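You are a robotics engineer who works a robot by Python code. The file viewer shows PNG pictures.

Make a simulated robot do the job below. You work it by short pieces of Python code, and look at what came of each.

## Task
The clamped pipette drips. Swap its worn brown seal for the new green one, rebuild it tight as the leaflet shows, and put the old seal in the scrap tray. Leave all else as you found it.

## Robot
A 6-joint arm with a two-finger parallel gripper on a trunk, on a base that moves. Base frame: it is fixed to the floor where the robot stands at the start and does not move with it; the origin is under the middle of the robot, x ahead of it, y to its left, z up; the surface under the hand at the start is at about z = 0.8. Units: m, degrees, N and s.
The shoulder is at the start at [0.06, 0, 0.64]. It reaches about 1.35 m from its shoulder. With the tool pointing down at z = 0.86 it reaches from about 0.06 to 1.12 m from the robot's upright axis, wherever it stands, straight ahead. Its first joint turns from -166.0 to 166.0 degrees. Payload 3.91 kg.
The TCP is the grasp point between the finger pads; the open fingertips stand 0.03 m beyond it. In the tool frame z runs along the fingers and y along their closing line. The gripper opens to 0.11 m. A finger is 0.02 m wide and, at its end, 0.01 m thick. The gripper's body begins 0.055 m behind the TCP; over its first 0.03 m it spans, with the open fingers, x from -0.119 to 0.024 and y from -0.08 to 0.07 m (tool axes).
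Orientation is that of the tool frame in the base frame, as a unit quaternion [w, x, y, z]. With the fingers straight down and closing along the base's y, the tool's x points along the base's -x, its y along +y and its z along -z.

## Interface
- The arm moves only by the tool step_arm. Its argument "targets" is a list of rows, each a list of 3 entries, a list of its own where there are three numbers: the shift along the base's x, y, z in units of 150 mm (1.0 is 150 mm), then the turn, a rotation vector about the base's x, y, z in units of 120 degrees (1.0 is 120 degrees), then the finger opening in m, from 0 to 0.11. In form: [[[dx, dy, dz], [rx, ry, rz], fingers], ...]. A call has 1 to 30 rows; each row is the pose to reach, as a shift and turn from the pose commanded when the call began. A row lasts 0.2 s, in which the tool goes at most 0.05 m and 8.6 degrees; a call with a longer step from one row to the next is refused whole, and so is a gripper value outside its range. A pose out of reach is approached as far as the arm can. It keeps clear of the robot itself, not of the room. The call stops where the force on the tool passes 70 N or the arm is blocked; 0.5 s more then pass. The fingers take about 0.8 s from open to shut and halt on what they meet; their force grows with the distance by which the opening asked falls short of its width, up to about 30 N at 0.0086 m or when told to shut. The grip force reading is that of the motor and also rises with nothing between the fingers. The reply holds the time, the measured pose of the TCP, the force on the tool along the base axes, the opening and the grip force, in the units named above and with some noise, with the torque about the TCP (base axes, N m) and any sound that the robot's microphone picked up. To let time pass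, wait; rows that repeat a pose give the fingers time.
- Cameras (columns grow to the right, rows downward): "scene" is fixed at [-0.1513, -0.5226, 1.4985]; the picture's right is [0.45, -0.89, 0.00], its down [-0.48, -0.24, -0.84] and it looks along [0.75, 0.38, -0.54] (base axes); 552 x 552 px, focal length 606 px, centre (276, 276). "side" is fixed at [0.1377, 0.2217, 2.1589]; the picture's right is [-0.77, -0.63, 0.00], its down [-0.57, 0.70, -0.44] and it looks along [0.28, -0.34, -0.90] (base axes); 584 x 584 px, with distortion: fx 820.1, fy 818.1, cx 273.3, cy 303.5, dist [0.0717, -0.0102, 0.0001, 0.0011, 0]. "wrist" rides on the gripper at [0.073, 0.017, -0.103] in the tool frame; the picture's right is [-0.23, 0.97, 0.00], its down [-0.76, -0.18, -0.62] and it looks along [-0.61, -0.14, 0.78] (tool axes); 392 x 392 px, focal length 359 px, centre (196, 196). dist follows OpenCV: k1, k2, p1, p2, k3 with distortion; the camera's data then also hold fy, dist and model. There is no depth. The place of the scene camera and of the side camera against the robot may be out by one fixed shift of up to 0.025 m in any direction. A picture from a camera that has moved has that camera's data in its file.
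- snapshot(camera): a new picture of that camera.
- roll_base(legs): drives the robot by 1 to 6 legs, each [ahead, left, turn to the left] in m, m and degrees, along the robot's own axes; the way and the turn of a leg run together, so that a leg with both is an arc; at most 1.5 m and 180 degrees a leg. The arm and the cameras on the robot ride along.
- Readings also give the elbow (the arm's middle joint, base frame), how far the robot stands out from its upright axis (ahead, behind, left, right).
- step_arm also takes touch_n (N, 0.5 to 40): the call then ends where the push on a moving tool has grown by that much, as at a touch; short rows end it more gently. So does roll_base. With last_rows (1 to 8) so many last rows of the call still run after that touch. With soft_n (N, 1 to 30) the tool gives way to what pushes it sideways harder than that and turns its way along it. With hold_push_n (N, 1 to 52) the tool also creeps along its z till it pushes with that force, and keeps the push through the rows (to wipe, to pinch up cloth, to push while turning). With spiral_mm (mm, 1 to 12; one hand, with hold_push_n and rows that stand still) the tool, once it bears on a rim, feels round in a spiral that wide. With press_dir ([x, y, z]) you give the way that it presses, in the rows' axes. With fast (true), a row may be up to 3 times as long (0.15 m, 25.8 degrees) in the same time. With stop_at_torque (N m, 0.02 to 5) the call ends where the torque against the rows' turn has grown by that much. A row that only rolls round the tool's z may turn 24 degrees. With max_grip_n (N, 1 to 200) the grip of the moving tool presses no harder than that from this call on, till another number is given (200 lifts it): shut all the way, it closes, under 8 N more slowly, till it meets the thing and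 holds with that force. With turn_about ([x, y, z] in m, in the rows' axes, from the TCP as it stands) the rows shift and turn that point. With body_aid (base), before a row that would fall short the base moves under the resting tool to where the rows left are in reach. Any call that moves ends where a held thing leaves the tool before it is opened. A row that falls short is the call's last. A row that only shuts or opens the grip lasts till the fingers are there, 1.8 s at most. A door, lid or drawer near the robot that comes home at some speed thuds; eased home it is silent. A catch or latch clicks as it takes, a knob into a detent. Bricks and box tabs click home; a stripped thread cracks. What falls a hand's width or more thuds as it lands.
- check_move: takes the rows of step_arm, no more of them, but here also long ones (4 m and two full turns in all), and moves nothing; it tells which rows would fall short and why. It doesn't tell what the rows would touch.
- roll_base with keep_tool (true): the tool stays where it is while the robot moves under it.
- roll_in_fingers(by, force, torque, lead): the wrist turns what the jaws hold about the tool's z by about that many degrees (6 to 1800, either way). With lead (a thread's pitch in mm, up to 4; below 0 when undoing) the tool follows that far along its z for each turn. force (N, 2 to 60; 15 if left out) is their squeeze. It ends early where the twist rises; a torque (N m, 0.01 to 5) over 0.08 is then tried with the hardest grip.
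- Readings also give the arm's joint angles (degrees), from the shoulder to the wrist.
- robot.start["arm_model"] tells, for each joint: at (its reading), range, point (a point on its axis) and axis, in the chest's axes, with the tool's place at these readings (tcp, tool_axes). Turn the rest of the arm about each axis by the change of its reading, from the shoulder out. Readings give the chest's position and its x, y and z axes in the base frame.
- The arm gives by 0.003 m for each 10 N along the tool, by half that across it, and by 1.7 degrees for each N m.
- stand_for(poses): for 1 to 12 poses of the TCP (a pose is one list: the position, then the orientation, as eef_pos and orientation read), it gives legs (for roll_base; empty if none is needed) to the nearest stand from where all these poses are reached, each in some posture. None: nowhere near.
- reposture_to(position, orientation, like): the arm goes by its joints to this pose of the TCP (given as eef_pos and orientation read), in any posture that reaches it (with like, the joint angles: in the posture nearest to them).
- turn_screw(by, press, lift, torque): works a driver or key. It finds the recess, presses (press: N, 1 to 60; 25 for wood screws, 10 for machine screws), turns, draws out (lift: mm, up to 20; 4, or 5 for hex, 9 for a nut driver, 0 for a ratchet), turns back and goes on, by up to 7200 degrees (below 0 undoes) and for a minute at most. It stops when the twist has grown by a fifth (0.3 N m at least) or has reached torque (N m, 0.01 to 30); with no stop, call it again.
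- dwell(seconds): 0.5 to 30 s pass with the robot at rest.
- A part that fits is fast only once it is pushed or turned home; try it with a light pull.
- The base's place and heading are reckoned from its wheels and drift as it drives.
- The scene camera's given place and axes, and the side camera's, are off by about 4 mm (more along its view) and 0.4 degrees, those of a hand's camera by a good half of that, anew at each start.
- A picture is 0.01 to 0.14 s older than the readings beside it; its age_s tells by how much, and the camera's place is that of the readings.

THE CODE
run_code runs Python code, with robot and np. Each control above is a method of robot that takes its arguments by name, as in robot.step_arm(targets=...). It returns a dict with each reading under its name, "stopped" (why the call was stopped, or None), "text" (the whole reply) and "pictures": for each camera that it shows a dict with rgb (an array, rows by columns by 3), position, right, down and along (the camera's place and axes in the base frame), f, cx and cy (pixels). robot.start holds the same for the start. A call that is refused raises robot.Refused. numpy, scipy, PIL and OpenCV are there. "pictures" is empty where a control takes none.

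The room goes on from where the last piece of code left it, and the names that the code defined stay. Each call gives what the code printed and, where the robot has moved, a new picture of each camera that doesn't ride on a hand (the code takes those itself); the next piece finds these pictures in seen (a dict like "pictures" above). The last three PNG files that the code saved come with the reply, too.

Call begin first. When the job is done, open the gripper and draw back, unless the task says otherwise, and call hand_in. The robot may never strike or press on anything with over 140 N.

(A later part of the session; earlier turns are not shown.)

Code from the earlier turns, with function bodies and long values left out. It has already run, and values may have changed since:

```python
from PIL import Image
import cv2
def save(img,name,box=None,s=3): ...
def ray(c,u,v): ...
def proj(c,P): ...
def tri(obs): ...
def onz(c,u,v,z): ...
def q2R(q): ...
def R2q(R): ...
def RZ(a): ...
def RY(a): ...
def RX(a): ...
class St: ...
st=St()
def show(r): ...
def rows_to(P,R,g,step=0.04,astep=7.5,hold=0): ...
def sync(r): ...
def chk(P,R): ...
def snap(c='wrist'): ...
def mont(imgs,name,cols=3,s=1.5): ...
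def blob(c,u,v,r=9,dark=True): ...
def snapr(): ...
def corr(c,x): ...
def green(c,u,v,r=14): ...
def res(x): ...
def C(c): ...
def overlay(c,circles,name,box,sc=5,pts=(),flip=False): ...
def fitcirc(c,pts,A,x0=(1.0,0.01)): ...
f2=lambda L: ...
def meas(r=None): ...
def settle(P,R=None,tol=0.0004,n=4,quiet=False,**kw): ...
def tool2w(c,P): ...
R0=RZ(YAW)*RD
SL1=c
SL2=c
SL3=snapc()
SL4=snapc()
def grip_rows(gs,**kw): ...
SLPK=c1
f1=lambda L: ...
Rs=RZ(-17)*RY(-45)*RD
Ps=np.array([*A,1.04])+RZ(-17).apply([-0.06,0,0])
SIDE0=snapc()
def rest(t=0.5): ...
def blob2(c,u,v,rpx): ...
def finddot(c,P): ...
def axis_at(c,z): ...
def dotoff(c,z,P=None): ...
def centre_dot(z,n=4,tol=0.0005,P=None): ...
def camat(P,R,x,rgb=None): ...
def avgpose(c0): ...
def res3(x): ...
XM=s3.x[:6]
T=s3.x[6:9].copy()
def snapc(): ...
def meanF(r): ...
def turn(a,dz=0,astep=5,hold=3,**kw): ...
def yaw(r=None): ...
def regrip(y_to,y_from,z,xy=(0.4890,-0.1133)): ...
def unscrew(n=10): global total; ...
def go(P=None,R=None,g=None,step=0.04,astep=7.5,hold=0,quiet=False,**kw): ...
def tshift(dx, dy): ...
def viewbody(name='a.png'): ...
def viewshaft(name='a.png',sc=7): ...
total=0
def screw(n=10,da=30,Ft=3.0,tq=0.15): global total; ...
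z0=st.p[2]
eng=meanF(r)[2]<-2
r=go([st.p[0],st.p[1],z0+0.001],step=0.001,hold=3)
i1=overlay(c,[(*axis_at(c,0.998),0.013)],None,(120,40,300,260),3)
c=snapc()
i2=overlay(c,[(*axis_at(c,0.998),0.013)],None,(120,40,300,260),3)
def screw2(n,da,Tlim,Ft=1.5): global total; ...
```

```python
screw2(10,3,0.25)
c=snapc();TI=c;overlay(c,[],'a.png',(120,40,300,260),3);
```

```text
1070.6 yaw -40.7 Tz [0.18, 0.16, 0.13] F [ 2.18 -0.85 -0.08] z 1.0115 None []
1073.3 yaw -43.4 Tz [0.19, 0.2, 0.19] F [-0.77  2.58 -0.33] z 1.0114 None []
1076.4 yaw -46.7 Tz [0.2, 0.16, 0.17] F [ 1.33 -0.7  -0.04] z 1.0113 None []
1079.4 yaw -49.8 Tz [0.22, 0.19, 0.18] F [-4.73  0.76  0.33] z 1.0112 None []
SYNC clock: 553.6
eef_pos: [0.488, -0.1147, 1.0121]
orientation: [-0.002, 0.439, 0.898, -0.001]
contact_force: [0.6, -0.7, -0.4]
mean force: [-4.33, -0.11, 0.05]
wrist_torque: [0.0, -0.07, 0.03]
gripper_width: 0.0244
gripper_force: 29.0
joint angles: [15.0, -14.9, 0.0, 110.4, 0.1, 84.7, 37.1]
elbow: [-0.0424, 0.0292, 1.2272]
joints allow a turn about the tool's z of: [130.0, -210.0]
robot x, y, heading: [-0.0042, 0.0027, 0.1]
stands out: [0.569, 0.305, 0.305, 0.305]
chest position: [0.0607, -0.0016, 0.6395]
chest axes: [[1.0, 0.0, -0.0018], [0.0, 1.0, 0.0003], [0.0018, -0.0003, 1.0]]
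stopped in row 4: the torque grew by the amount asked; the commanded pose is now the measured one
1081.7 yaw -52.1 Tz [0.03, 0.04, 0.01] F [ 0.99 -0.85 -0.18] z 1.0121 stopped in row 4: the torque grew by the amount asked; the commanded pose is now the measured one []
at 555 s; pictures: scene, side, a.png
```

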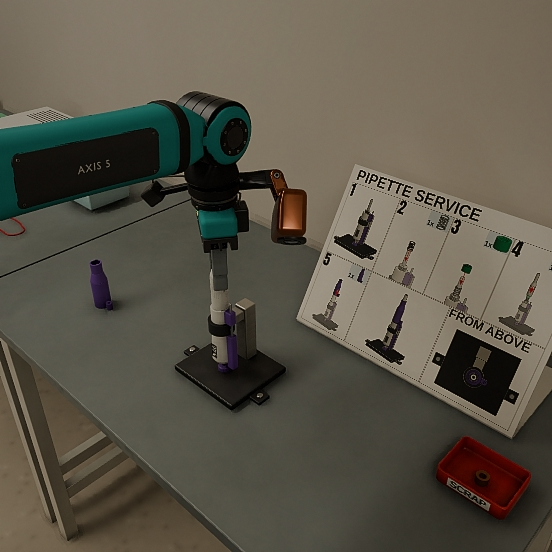

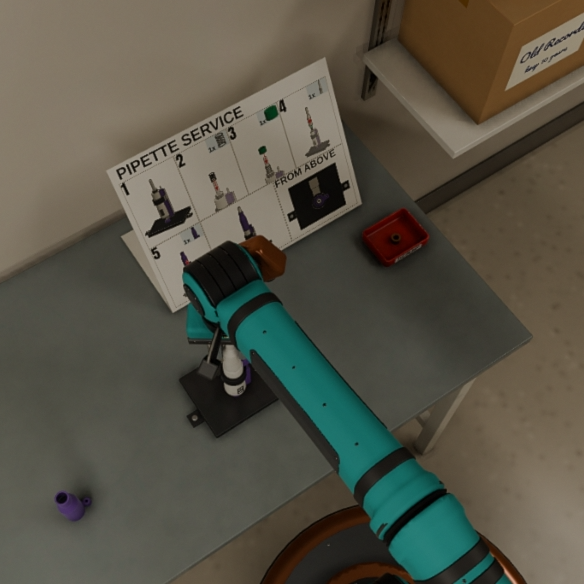

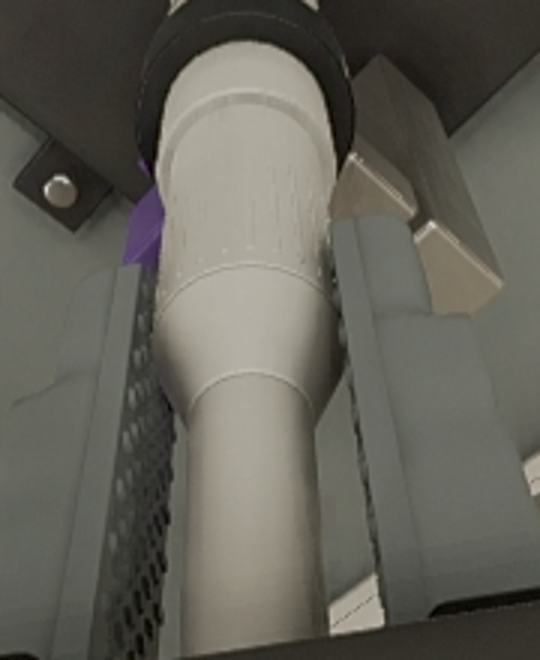

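```python
for i in range(5):
    r=go(st.p,RZ(-0.4)*st.R,hold=3,quiet=True,stop_at_torque=0.3)
    Ts=[r['wrist_torque'][2]]+[rest()['wrist_torque'][2] for k in range(2)]
    print(round(yaw(),1),Ts,meanF(st.r),r['stopped'],'heard' in r['text'])
    if np.mean(Ts)>0.27 or r['stopped']:break
```

```text
-52.1 [0.21, 0.19, 0.16] [ 1.37 -0.84  2.47] None False
-52.1 [0.26, 0.28, 0.19] [ 1.46 -1.19 -0.09] None False
-52.7 [0.37, 0.29, 0.37] [ 1.57 -0.84  0.2 ] None False
at 561 s; pictures: scene, side
```

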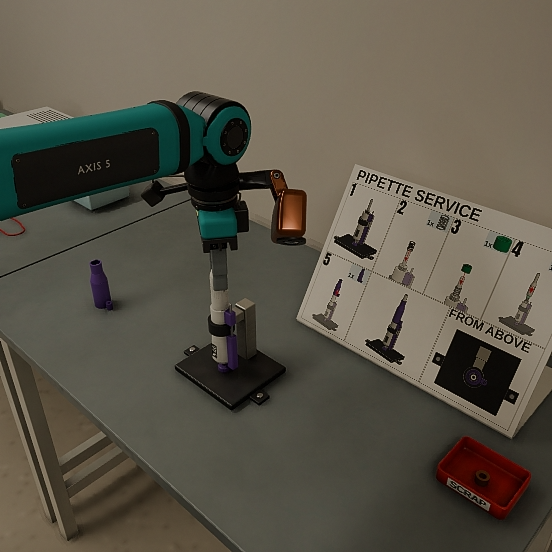

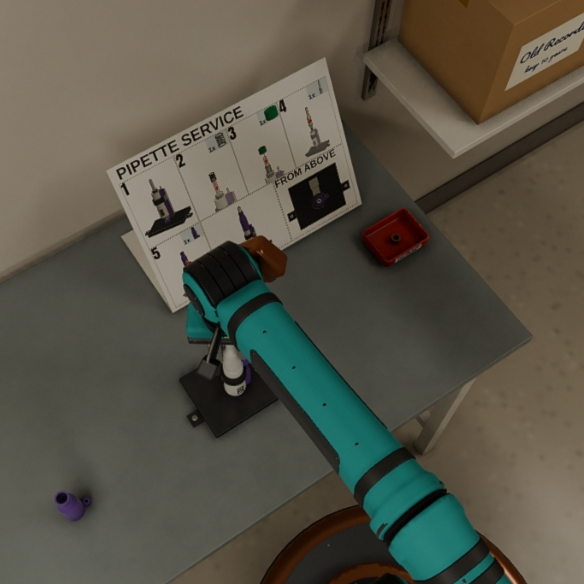

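```python
grip_rows([0.02,0.026,0.034,0.045,0.045])
go([st.p[0],st.p[1],1.125],step=0.012,quiet=True)
go([Ps[0],Ps[1],1.125],R0,g=0.11,quiet=True)
go([Ps[0],Ps[1],1.10],Rs,quiet=True)
go([Ps[0],Ps[1],1.02],Rs,hold=4);rest()
SIDE3=snapc()
Image.fromarray(np.hstack([overlay(c,[],None,(130,0,270,230),5) for c in (SIDE0,SIDE3)])).save('a.png')
```

```text
t 564.1 p [ 0.4887 -0.113   1.0111] ypr [-53.5   0.5  -0.1] F [0.1, 0.3, -0.2] T [0.02, 0.04, 0.05] w 0.0445 gf 0.1 stop: None
t 571.8 p [ 0.4289 -0.0959  1.0205] ypr [-16.8 -44.8  -0. ] F [-0.4, -0.4, 0.1] T [-0.05, -0.01, 0.01] w 0.11 gf 0.0 stop: None
at 572 s; pictures: scene, side, a.png
```

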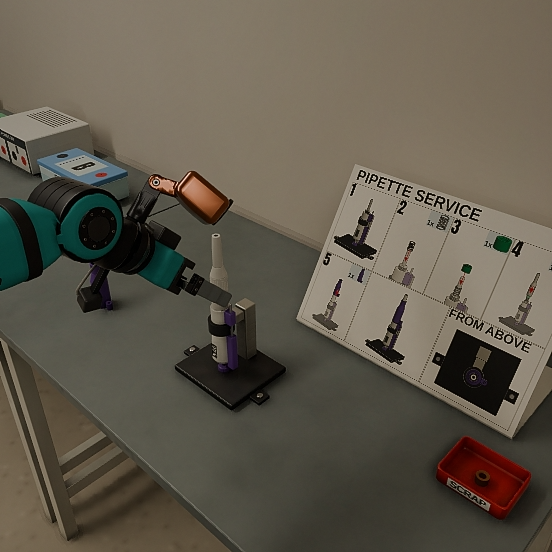

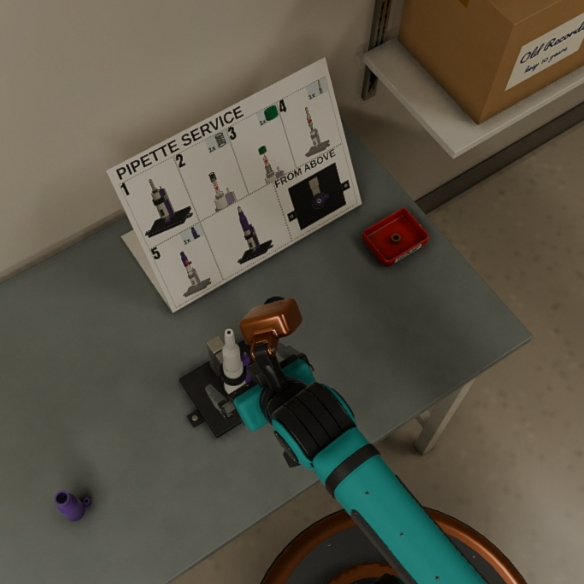

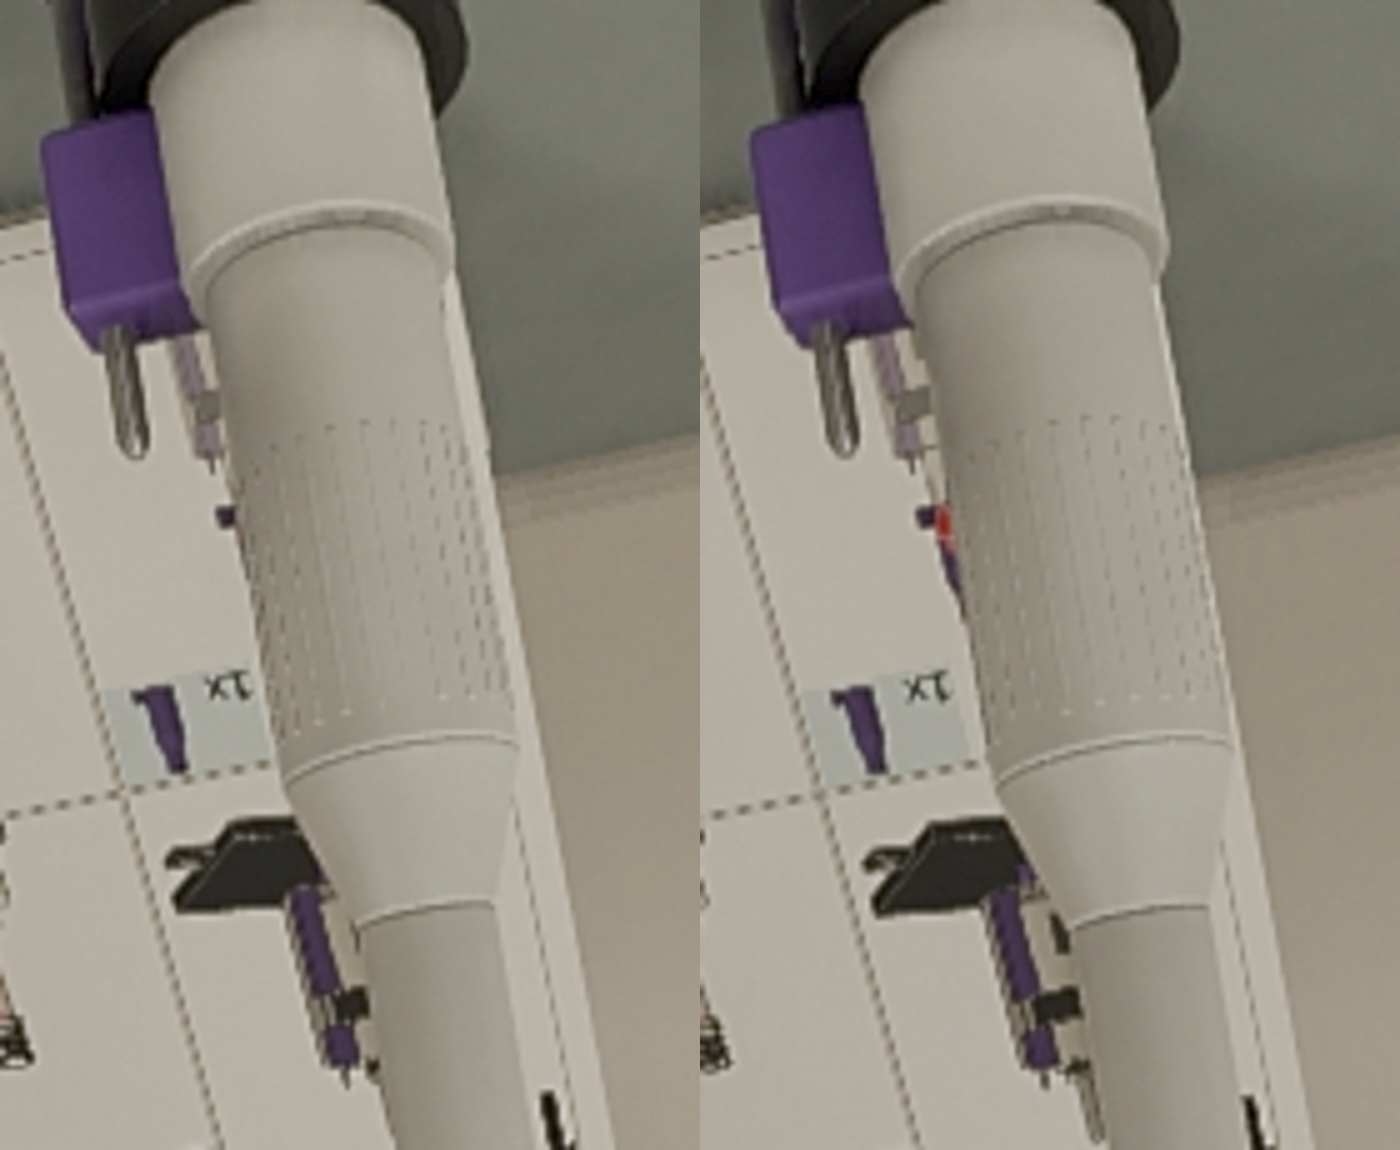

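```python
go([Ps[0],Ps[1],1.11],Rs,quiet=True)
go([Ps[0],Ps[1],1.135],R0,quiet=True)
go([0.56,0.20,1.135],R0,g=0.04,quiet=True)
go([0.5605,0.2005,0.96],R0,step=0.025,hold=3);rest()
c1=snapc()
def slv(c,z0): return [(*axis_at(c,z0+0.0955),0.0107),(*axis_at(c,z0+0.056),0.0157),(*axis_at(c,z0),0.016)]
i1=overlay(c1,slv(c1,0.8),None,(130,0,280,200),4)
go([0.5605,0.2005,0.9045],R0,step=0.005,hold=3,touch_n=3);rest()
c2=snapc()
i2=overlay(c2,slv(c2,0.8),None,(130,0,280,200),4)
Image.fromarray(np.hstack([i1,i2])).save('a.png');print(c1['tcp'],c2['tcp'])
```

```text
t 581.7 p [0.5625 0.1982 0.9575] ypr [-16.9   0.2  -0.1] F [0.5, -0.2, -0.1] T [0.03, 0.02, 0.01] w 0.0398 gf 0.1 stop: None
t 585.4 p [0.562  0.2014 0.9027] ypr [-16.9   0.2  -0.1] F [-0.3, 0.0, -0.8] T [0.01, 0.01, 0.0] w 0.0398 gf 0.1 stop: None
[0.5624 0.1991 0.9581] [0.5618 0.2013 0.903 ]
at 586 s; pictures: scene, side, a.png
```

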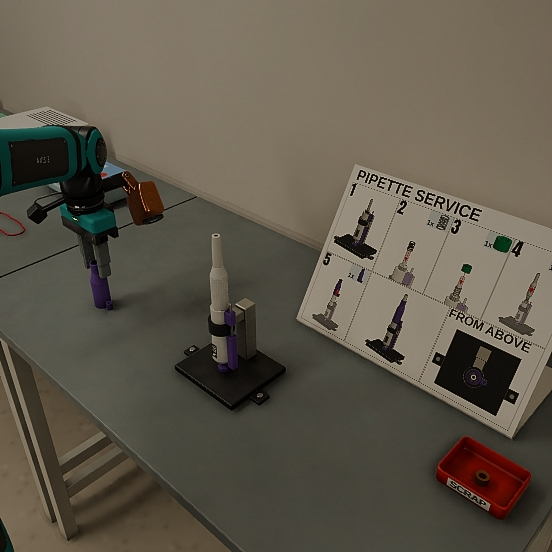

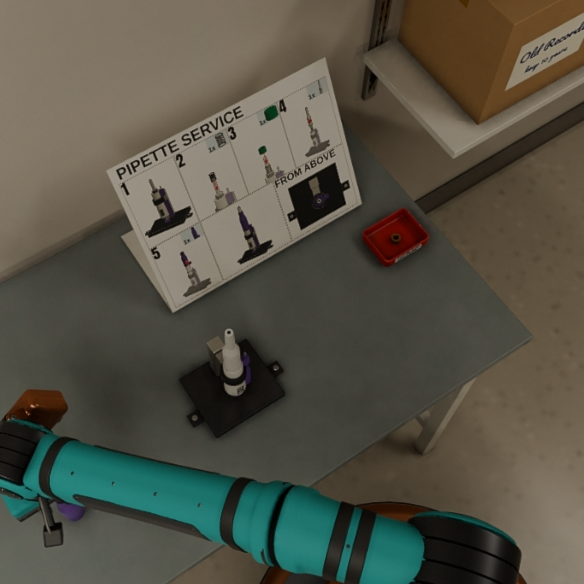

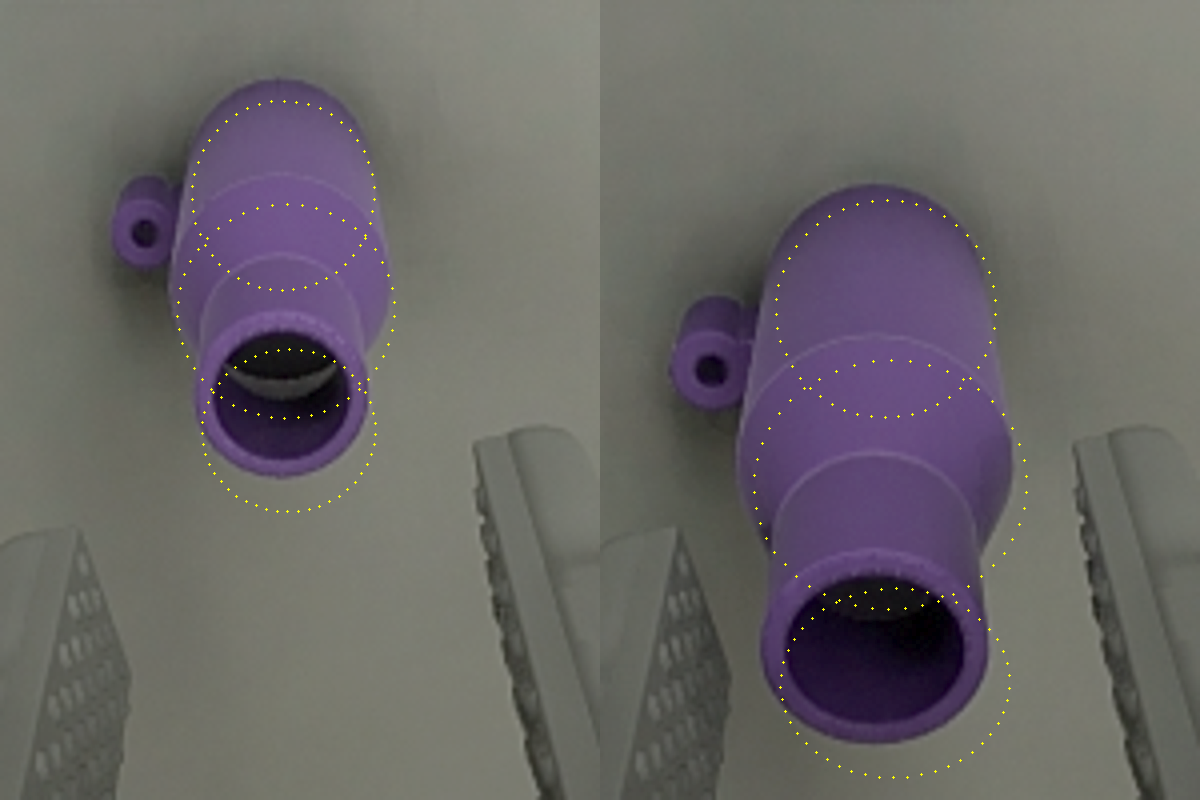

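```python
def ringoff(c,uv,z):
    Q=onz(c,*uv,z);return Q,Q-axis_at(c,z)
Q,e=ringoff(c2,((875-600)/4+130,643/4),0.8955);print(Q,e)
print(ringoff(c1,(282/4+130,392/4),0.8955))
print(ringoff(SLPK,(303/3+100,481/3),0.8955) if False else '')
go(st.p+np.r_[e[:2]*0.85,0.0005],step=0.002,hold=3);rest()
c2=snapc()
overlay(c2,slv(c2,0.8),'a.png',(130,0,280,200),4);print(c2['tcp'],st.p)
```

```text
[0.5565 0.2022 0.8955] [-0.0053  0.0008  0.    ]
(array([0.557 , 0.2009, 0.8955]), array([-0.0052,  0.0019,  0.    ]))

t 587.2 p [0.5558 0.2005 0.9045] ypr [-16.9   0.2  -0.1] F [0.2, 0.0, 0.1] T [-0.02, 0.01, 0.03] w 0.0398 gf 0.1 stop: None
[0.5563 0.201  0.9048] [0.556  0.2012 0.905 ]
at 588 s; pictures: scene, side, a.png
```

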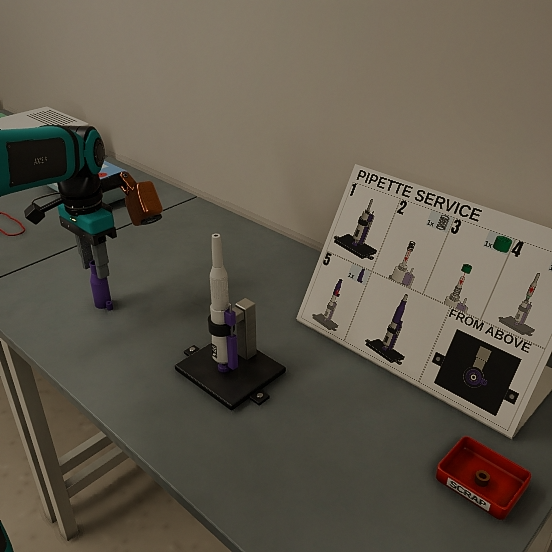

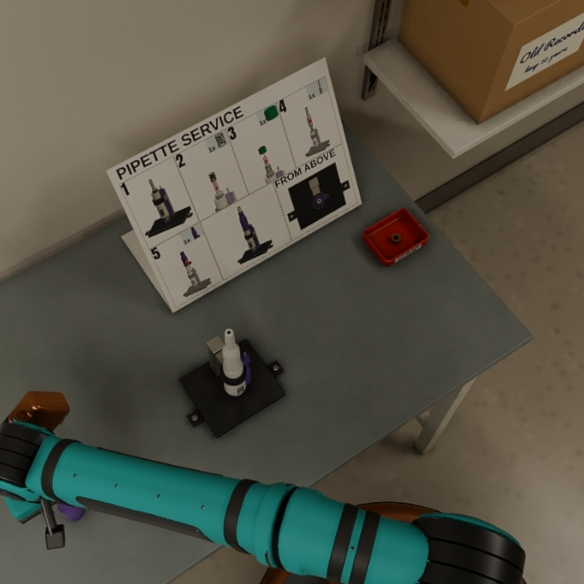

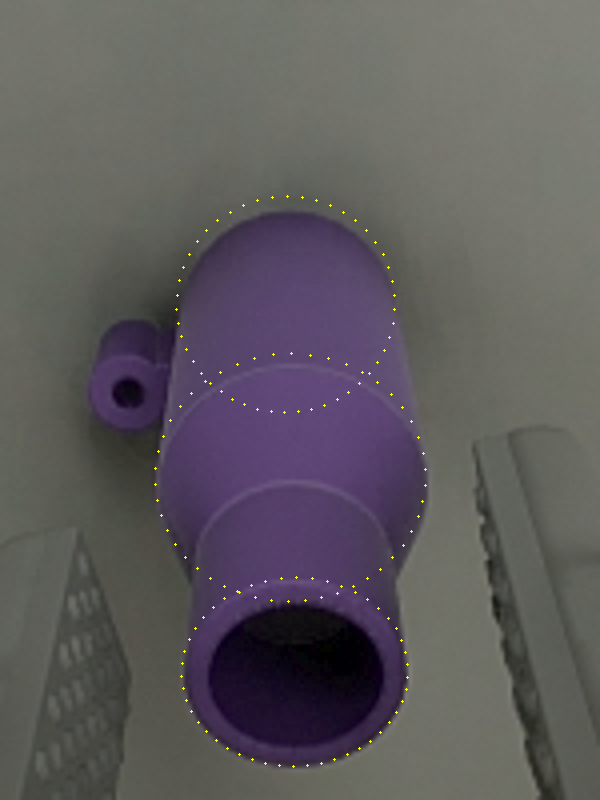

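```python
go(st.p+tshift(-0.0012,0),hold=3);rest()
grip_rows([0.032,0.027,0.022,0.018,0,0,0]);rest()
c=snapc();SLG=c
def recam(c): return camat(c['tcp'],c['R'],XM,c['rgb'])
c1=recam(SL1);print('ref dot offset',c1['R'].inv().apply(dotoff(c1,T[2])[1]))
ims=[overlay(x,slv(x,x['tcp'][2]-0.1045),None,(130,0,280,200),4) for x in (recam(SL3),c)]
Image.fromarray(np.hstack(ims)).save('a.png');print(c['tcp'])
```

```text
t 588.6 p [0.5585 0.2003 0.9046] ypr [-16.9   0.2  -0.1] F [-0.4, 0.2, -0.2] T [0.02, -0.02, 0.01] w 0.0398 gf 0.1 stop: None
t 590.9 p [0.5584 0.2005 0.9049] ypr [-16.8  -0.1   0.1] F [0.5, -0.1, 0.6] T [0.03, -0.01, -0.02] w 0.0207 gf 29.7 stop: None
ref dot offset [0.0017 0.0003 0.    ]
[0.559  0.2012 0.9047]
at 591 s; pictures: scene, side, a.png
```

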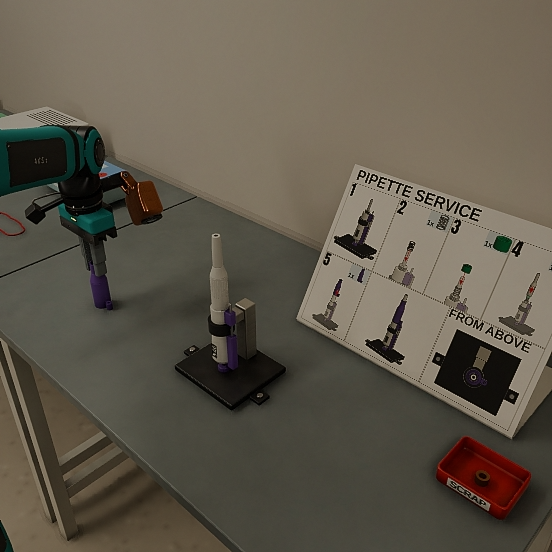

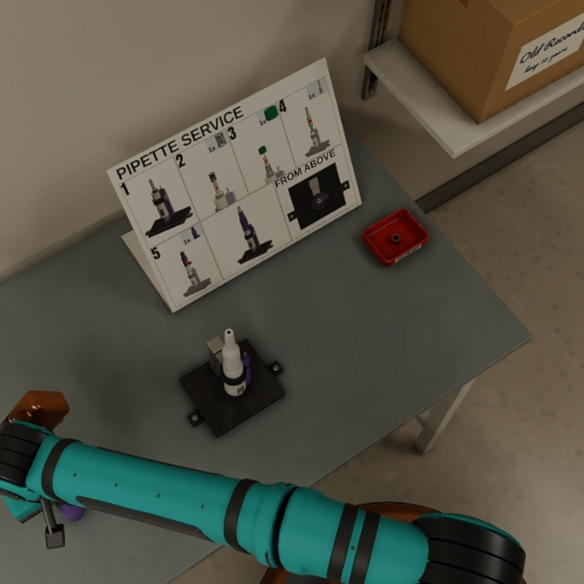

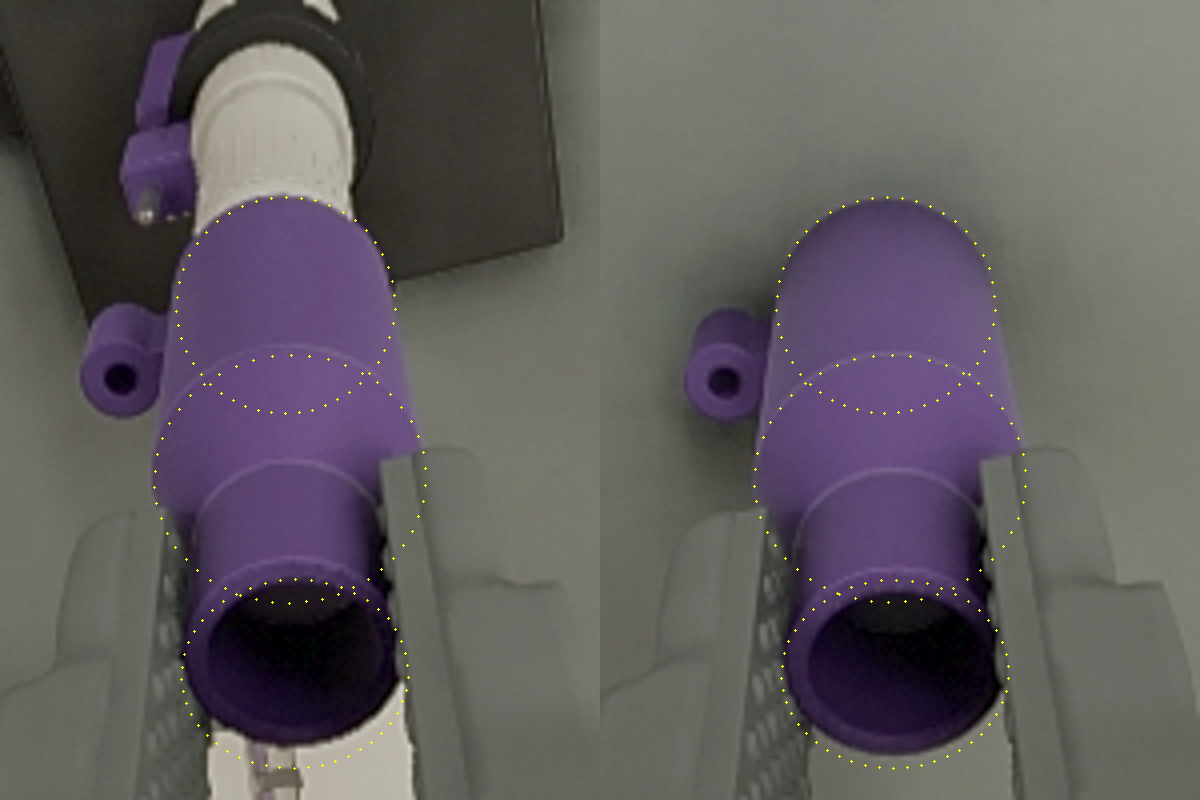

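```python
go(st.p+[0,0,0.02],step=0.005,quiet=True)
go([st.p[0],st.p[1],1.20],step=0.035,quiet=True)
go([0.4882,-0.1132,1.20],R0,step=0.03,quiet=True)
go([0.4882,-0.1132,1.195],step=0.003,hold=3,quiet=True);rest();show(st.r)
def shift(ref,c,box):
    S=4
    f=lambda im:cv2.resize(im.astype(np.float32),None,fx=S,fy=S,interpolation=cv2.INTER_CUBIC)
    m=8;x0,y0,x1,y1=box
    t=f(ref['rgb'][y0:y1,x0:x1]);im=f(c['rgb'][y0-m:y1+m,x0-m:x1+m])
    R_=cv2.matchTemplate(im,t,cv2.TM_CCOEFF_NORMED);_,mx,_,loc=cv2.minMaxLoc(R_)
    return np.array(loc)/S-m,round(mx,2)
c=snapc();print(shift(SL4,c,(160,8,220,42)),c['tcp'],SL4['tcp'])
Image.fromarray(np.hstack([overlay(x,[],None,(130,0,280,130),5) for x in (SL4,c)])).save('a.png')
```

```text
t 599.6 p [ 0.4896 -0.1143  1.1944] ypr [-16.8   0.    0.1] F [0.1, -0.5, 0.3] T [-0.01, 0.02, -0.02] w 0.0207 gf 29.3 stop: None
(array([ 1.25, -0.25]), 0.99) [ 0.4899 -0.1142  1.194 ] [ 0.4881 -0.113   1.1956]
at 600 s; pictures: scene, side, a.png
```

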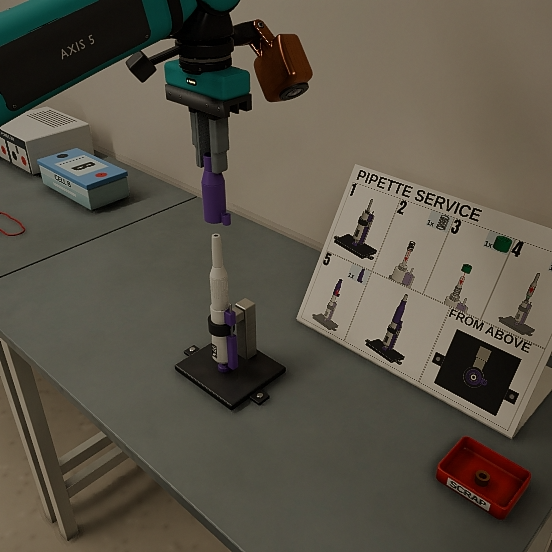

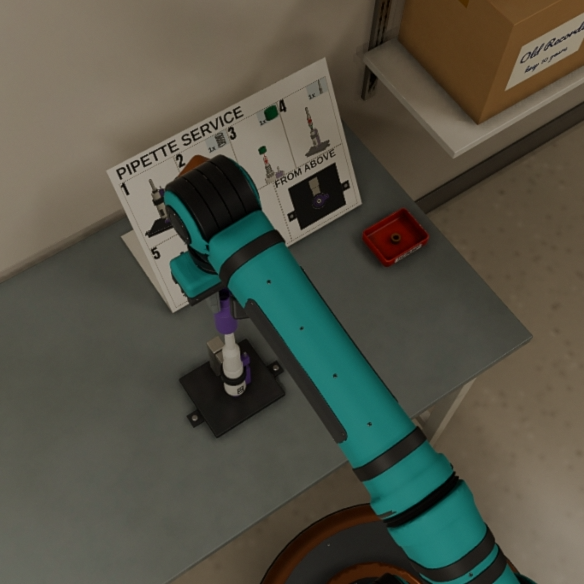

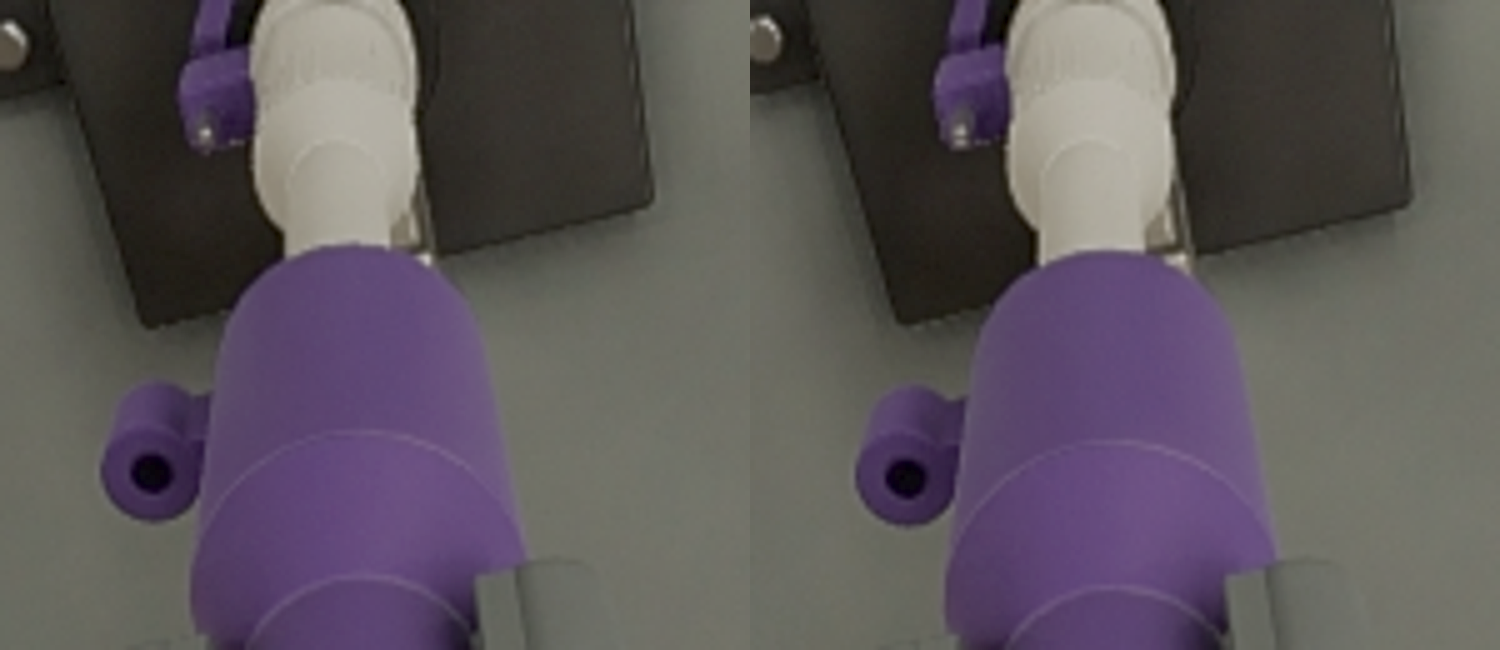

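```python
r=go(st.p+tshift(0.0008,0.0004)+[0,0,-0.0745],step=0.003,hold=3,touch_n=3);rest()
c=snapc();print(shift(SL3,c,(158,10,220,44)),c['tcp'],SL3['tcp'],meanF(st.r))
Image.fromarray(np.hstack([overlay(x,[],None,(130,0,280,130),5) for x in (SL3,c)])).save('a.png')
```

```text
t 605.4 p [ 0.4893 -0.1123  1.1182] ypr [-16.8   0.    0.1] F [-0.8, 0.5, 0.2] T [0.02, 0.03, 0.0] w 0.0207 gf 29.7 stop: None
(array([0.5 , 0.75]), 0.99) [ 0.4886 -0.1119  1.1191] [ 0.4886 -0.1142  1.1205] [ 0.02 -0.07  0.05]
at 606 s; pictures: scene, side, a.png
```

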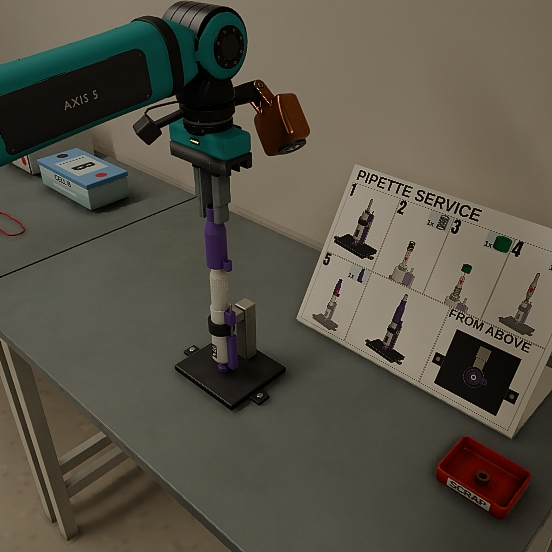

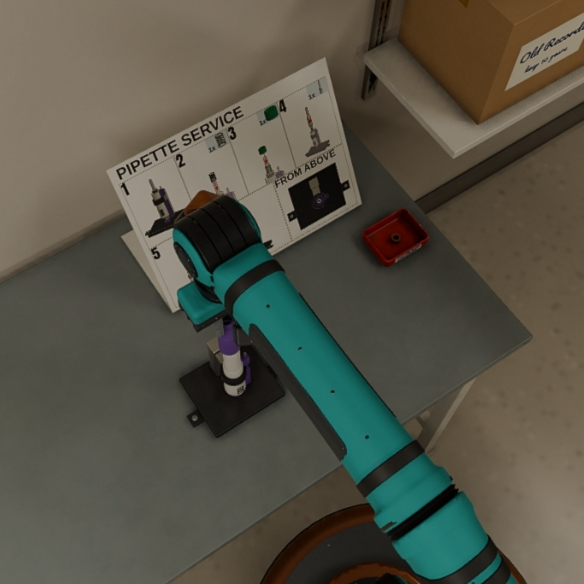

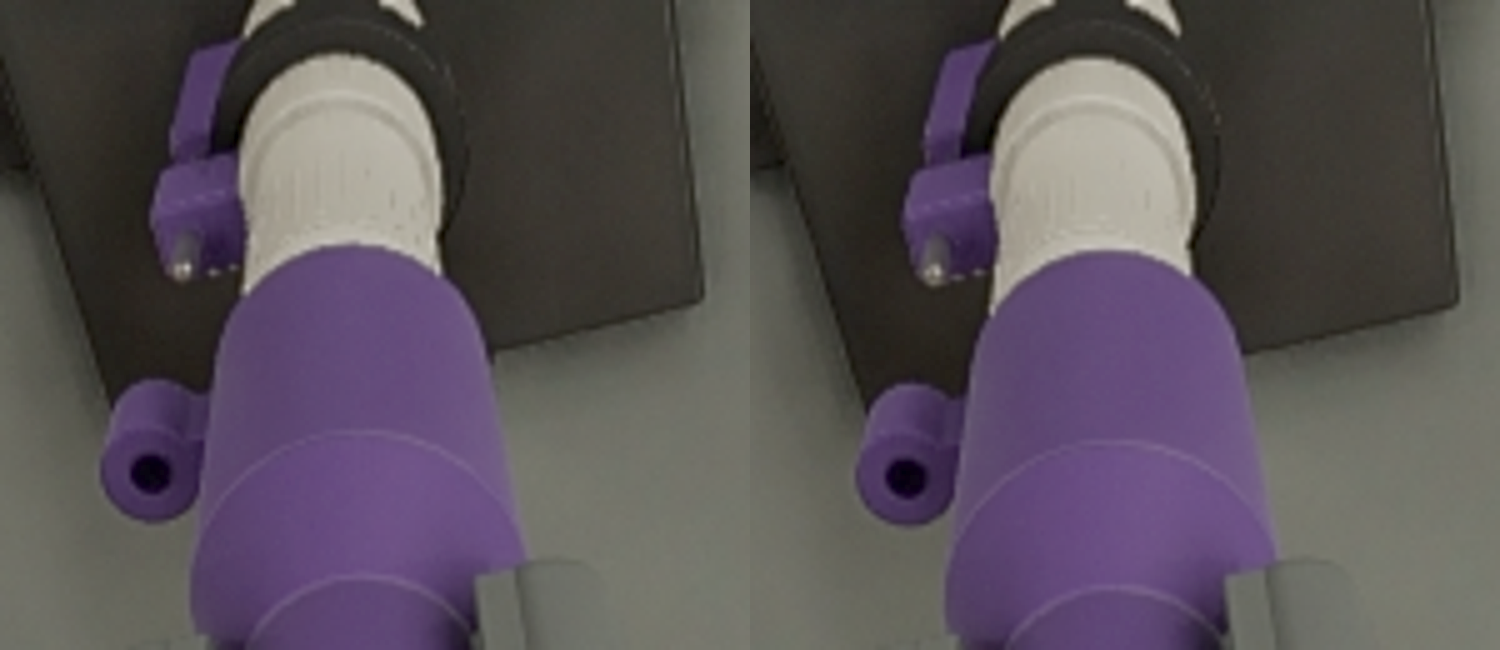

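```python
r=go([st.p[0],st.p[1]-0.0002,1.069],step=0.002,hold=3,touch_n=3);rest()
c=snapc();print(shift(SL2,c,(152,22,226,48)),shift(SL2,c,(152,48,176,76)),shift(SL2,c,(150,80,172,106)),c['tcp'],SL2['tcp'],meanF(st.r))
Image.fromarray(np.hstack([overlay(x,[],None,(135,10,255,200),6) for x in (SL2,c)])).save('a.png')
```

```text
t 608.9 p [ 0.4872 -0.1121  1.1012] ypr [-16.9   0.2  -0.5] F [-1.3, -0.7, 0.2] T [-0.11, 0.05, 0.01] w 0.0207 gf 29.9 stop: stopped in row 12: the force on the tool changed by as much as was asked; the commanded pose now lies on the row's line, as far along as the tool got
(array([ 0.75, -8.  ]), 0.93) (array([ 3.25, -8.  ]), 0.56) (array([1. , 0.5]), 0.79) [ 0.4877 -0.1122  1.1012] [ 0.4889 -0.1144  1.069 ] [-0.89 -1.22  0.34]
at 609 s; pictures: scene, side, a.png
```

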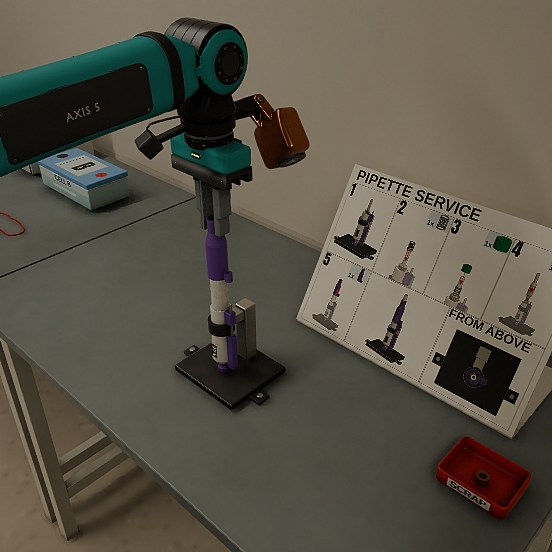

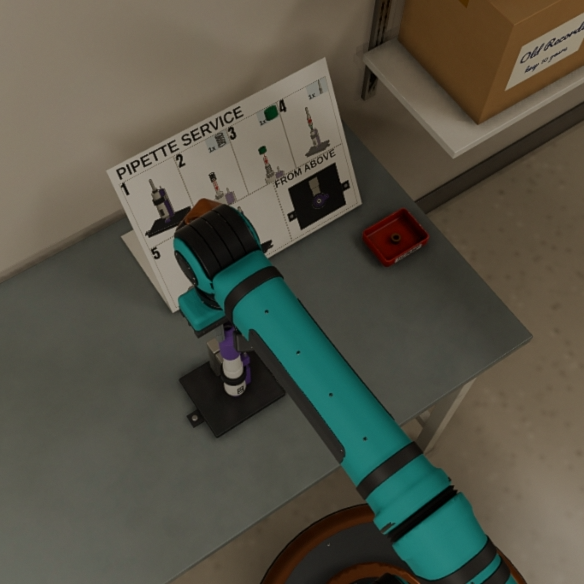

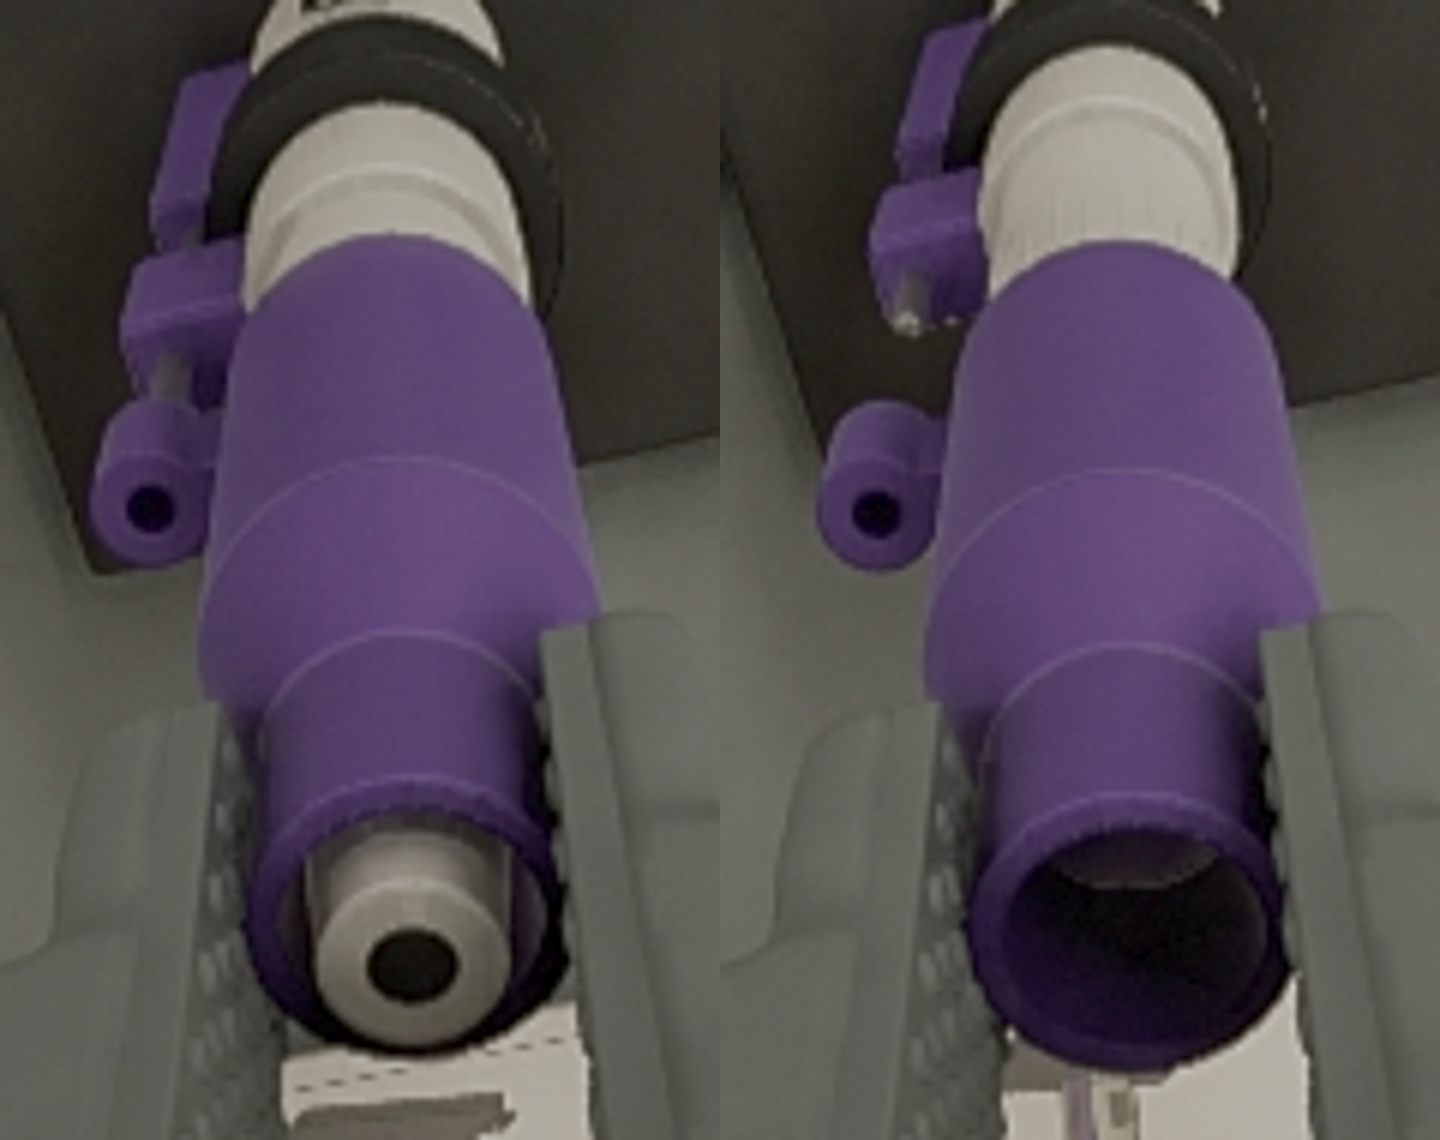

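```python
go(st.p+[-0.0005,-0.0007,0],hold=3);print(meanF(st.r))
r=go([st.p[0],st.p[1],1.069],step=0.0015,hold=3,touch_n=4);rest()
c=snapc();print(shift(SL2,c,(152,22,226,48)),shift(SL2,c,(152,48,176,76)),shift(SL2,c,(150,80,172,106)),c['tcp'],SL2['tcp'],meanF(st.r),st.p)
Image.fromarray(np.hstack([overlay(x,[],None,(135,10,255,200),6) for x in (SL2,c)])).save('a.png')
```

```text
t 610.2 p [ 0.4872 -0.1117  1.0996] ypr [-16.8   0.    0. ] F [0.2, -1.9, -0.3] T [-0.13, 0.01, 0.0] w 0.0207 gf 30.3 stop: None
[-0.5  -1.4   0.61]
t 615.4 p [ 0.4897 -0.1129  1.0681] ypr [-16.8   0.1  -0. ] F [-1.7, -1.8, 2.0] T [-0.12, 0.08, 0.01] w 0.0207 gf 30.1 stop: None
(array([0.75, 1.5 ]), 1.0) (array([0.75, 1.  ]), 0.97) (array([1.  , 0.75]), 0.98) [ 0.4887 -0.1129  1.0683] [ 0.4889 -0.1144  1.069 ] [-1.35 -2.3   1.  ] [ 0.4871 -0.1134  1.069 ]
at 616 s; pictures: scene, side, a.png
```

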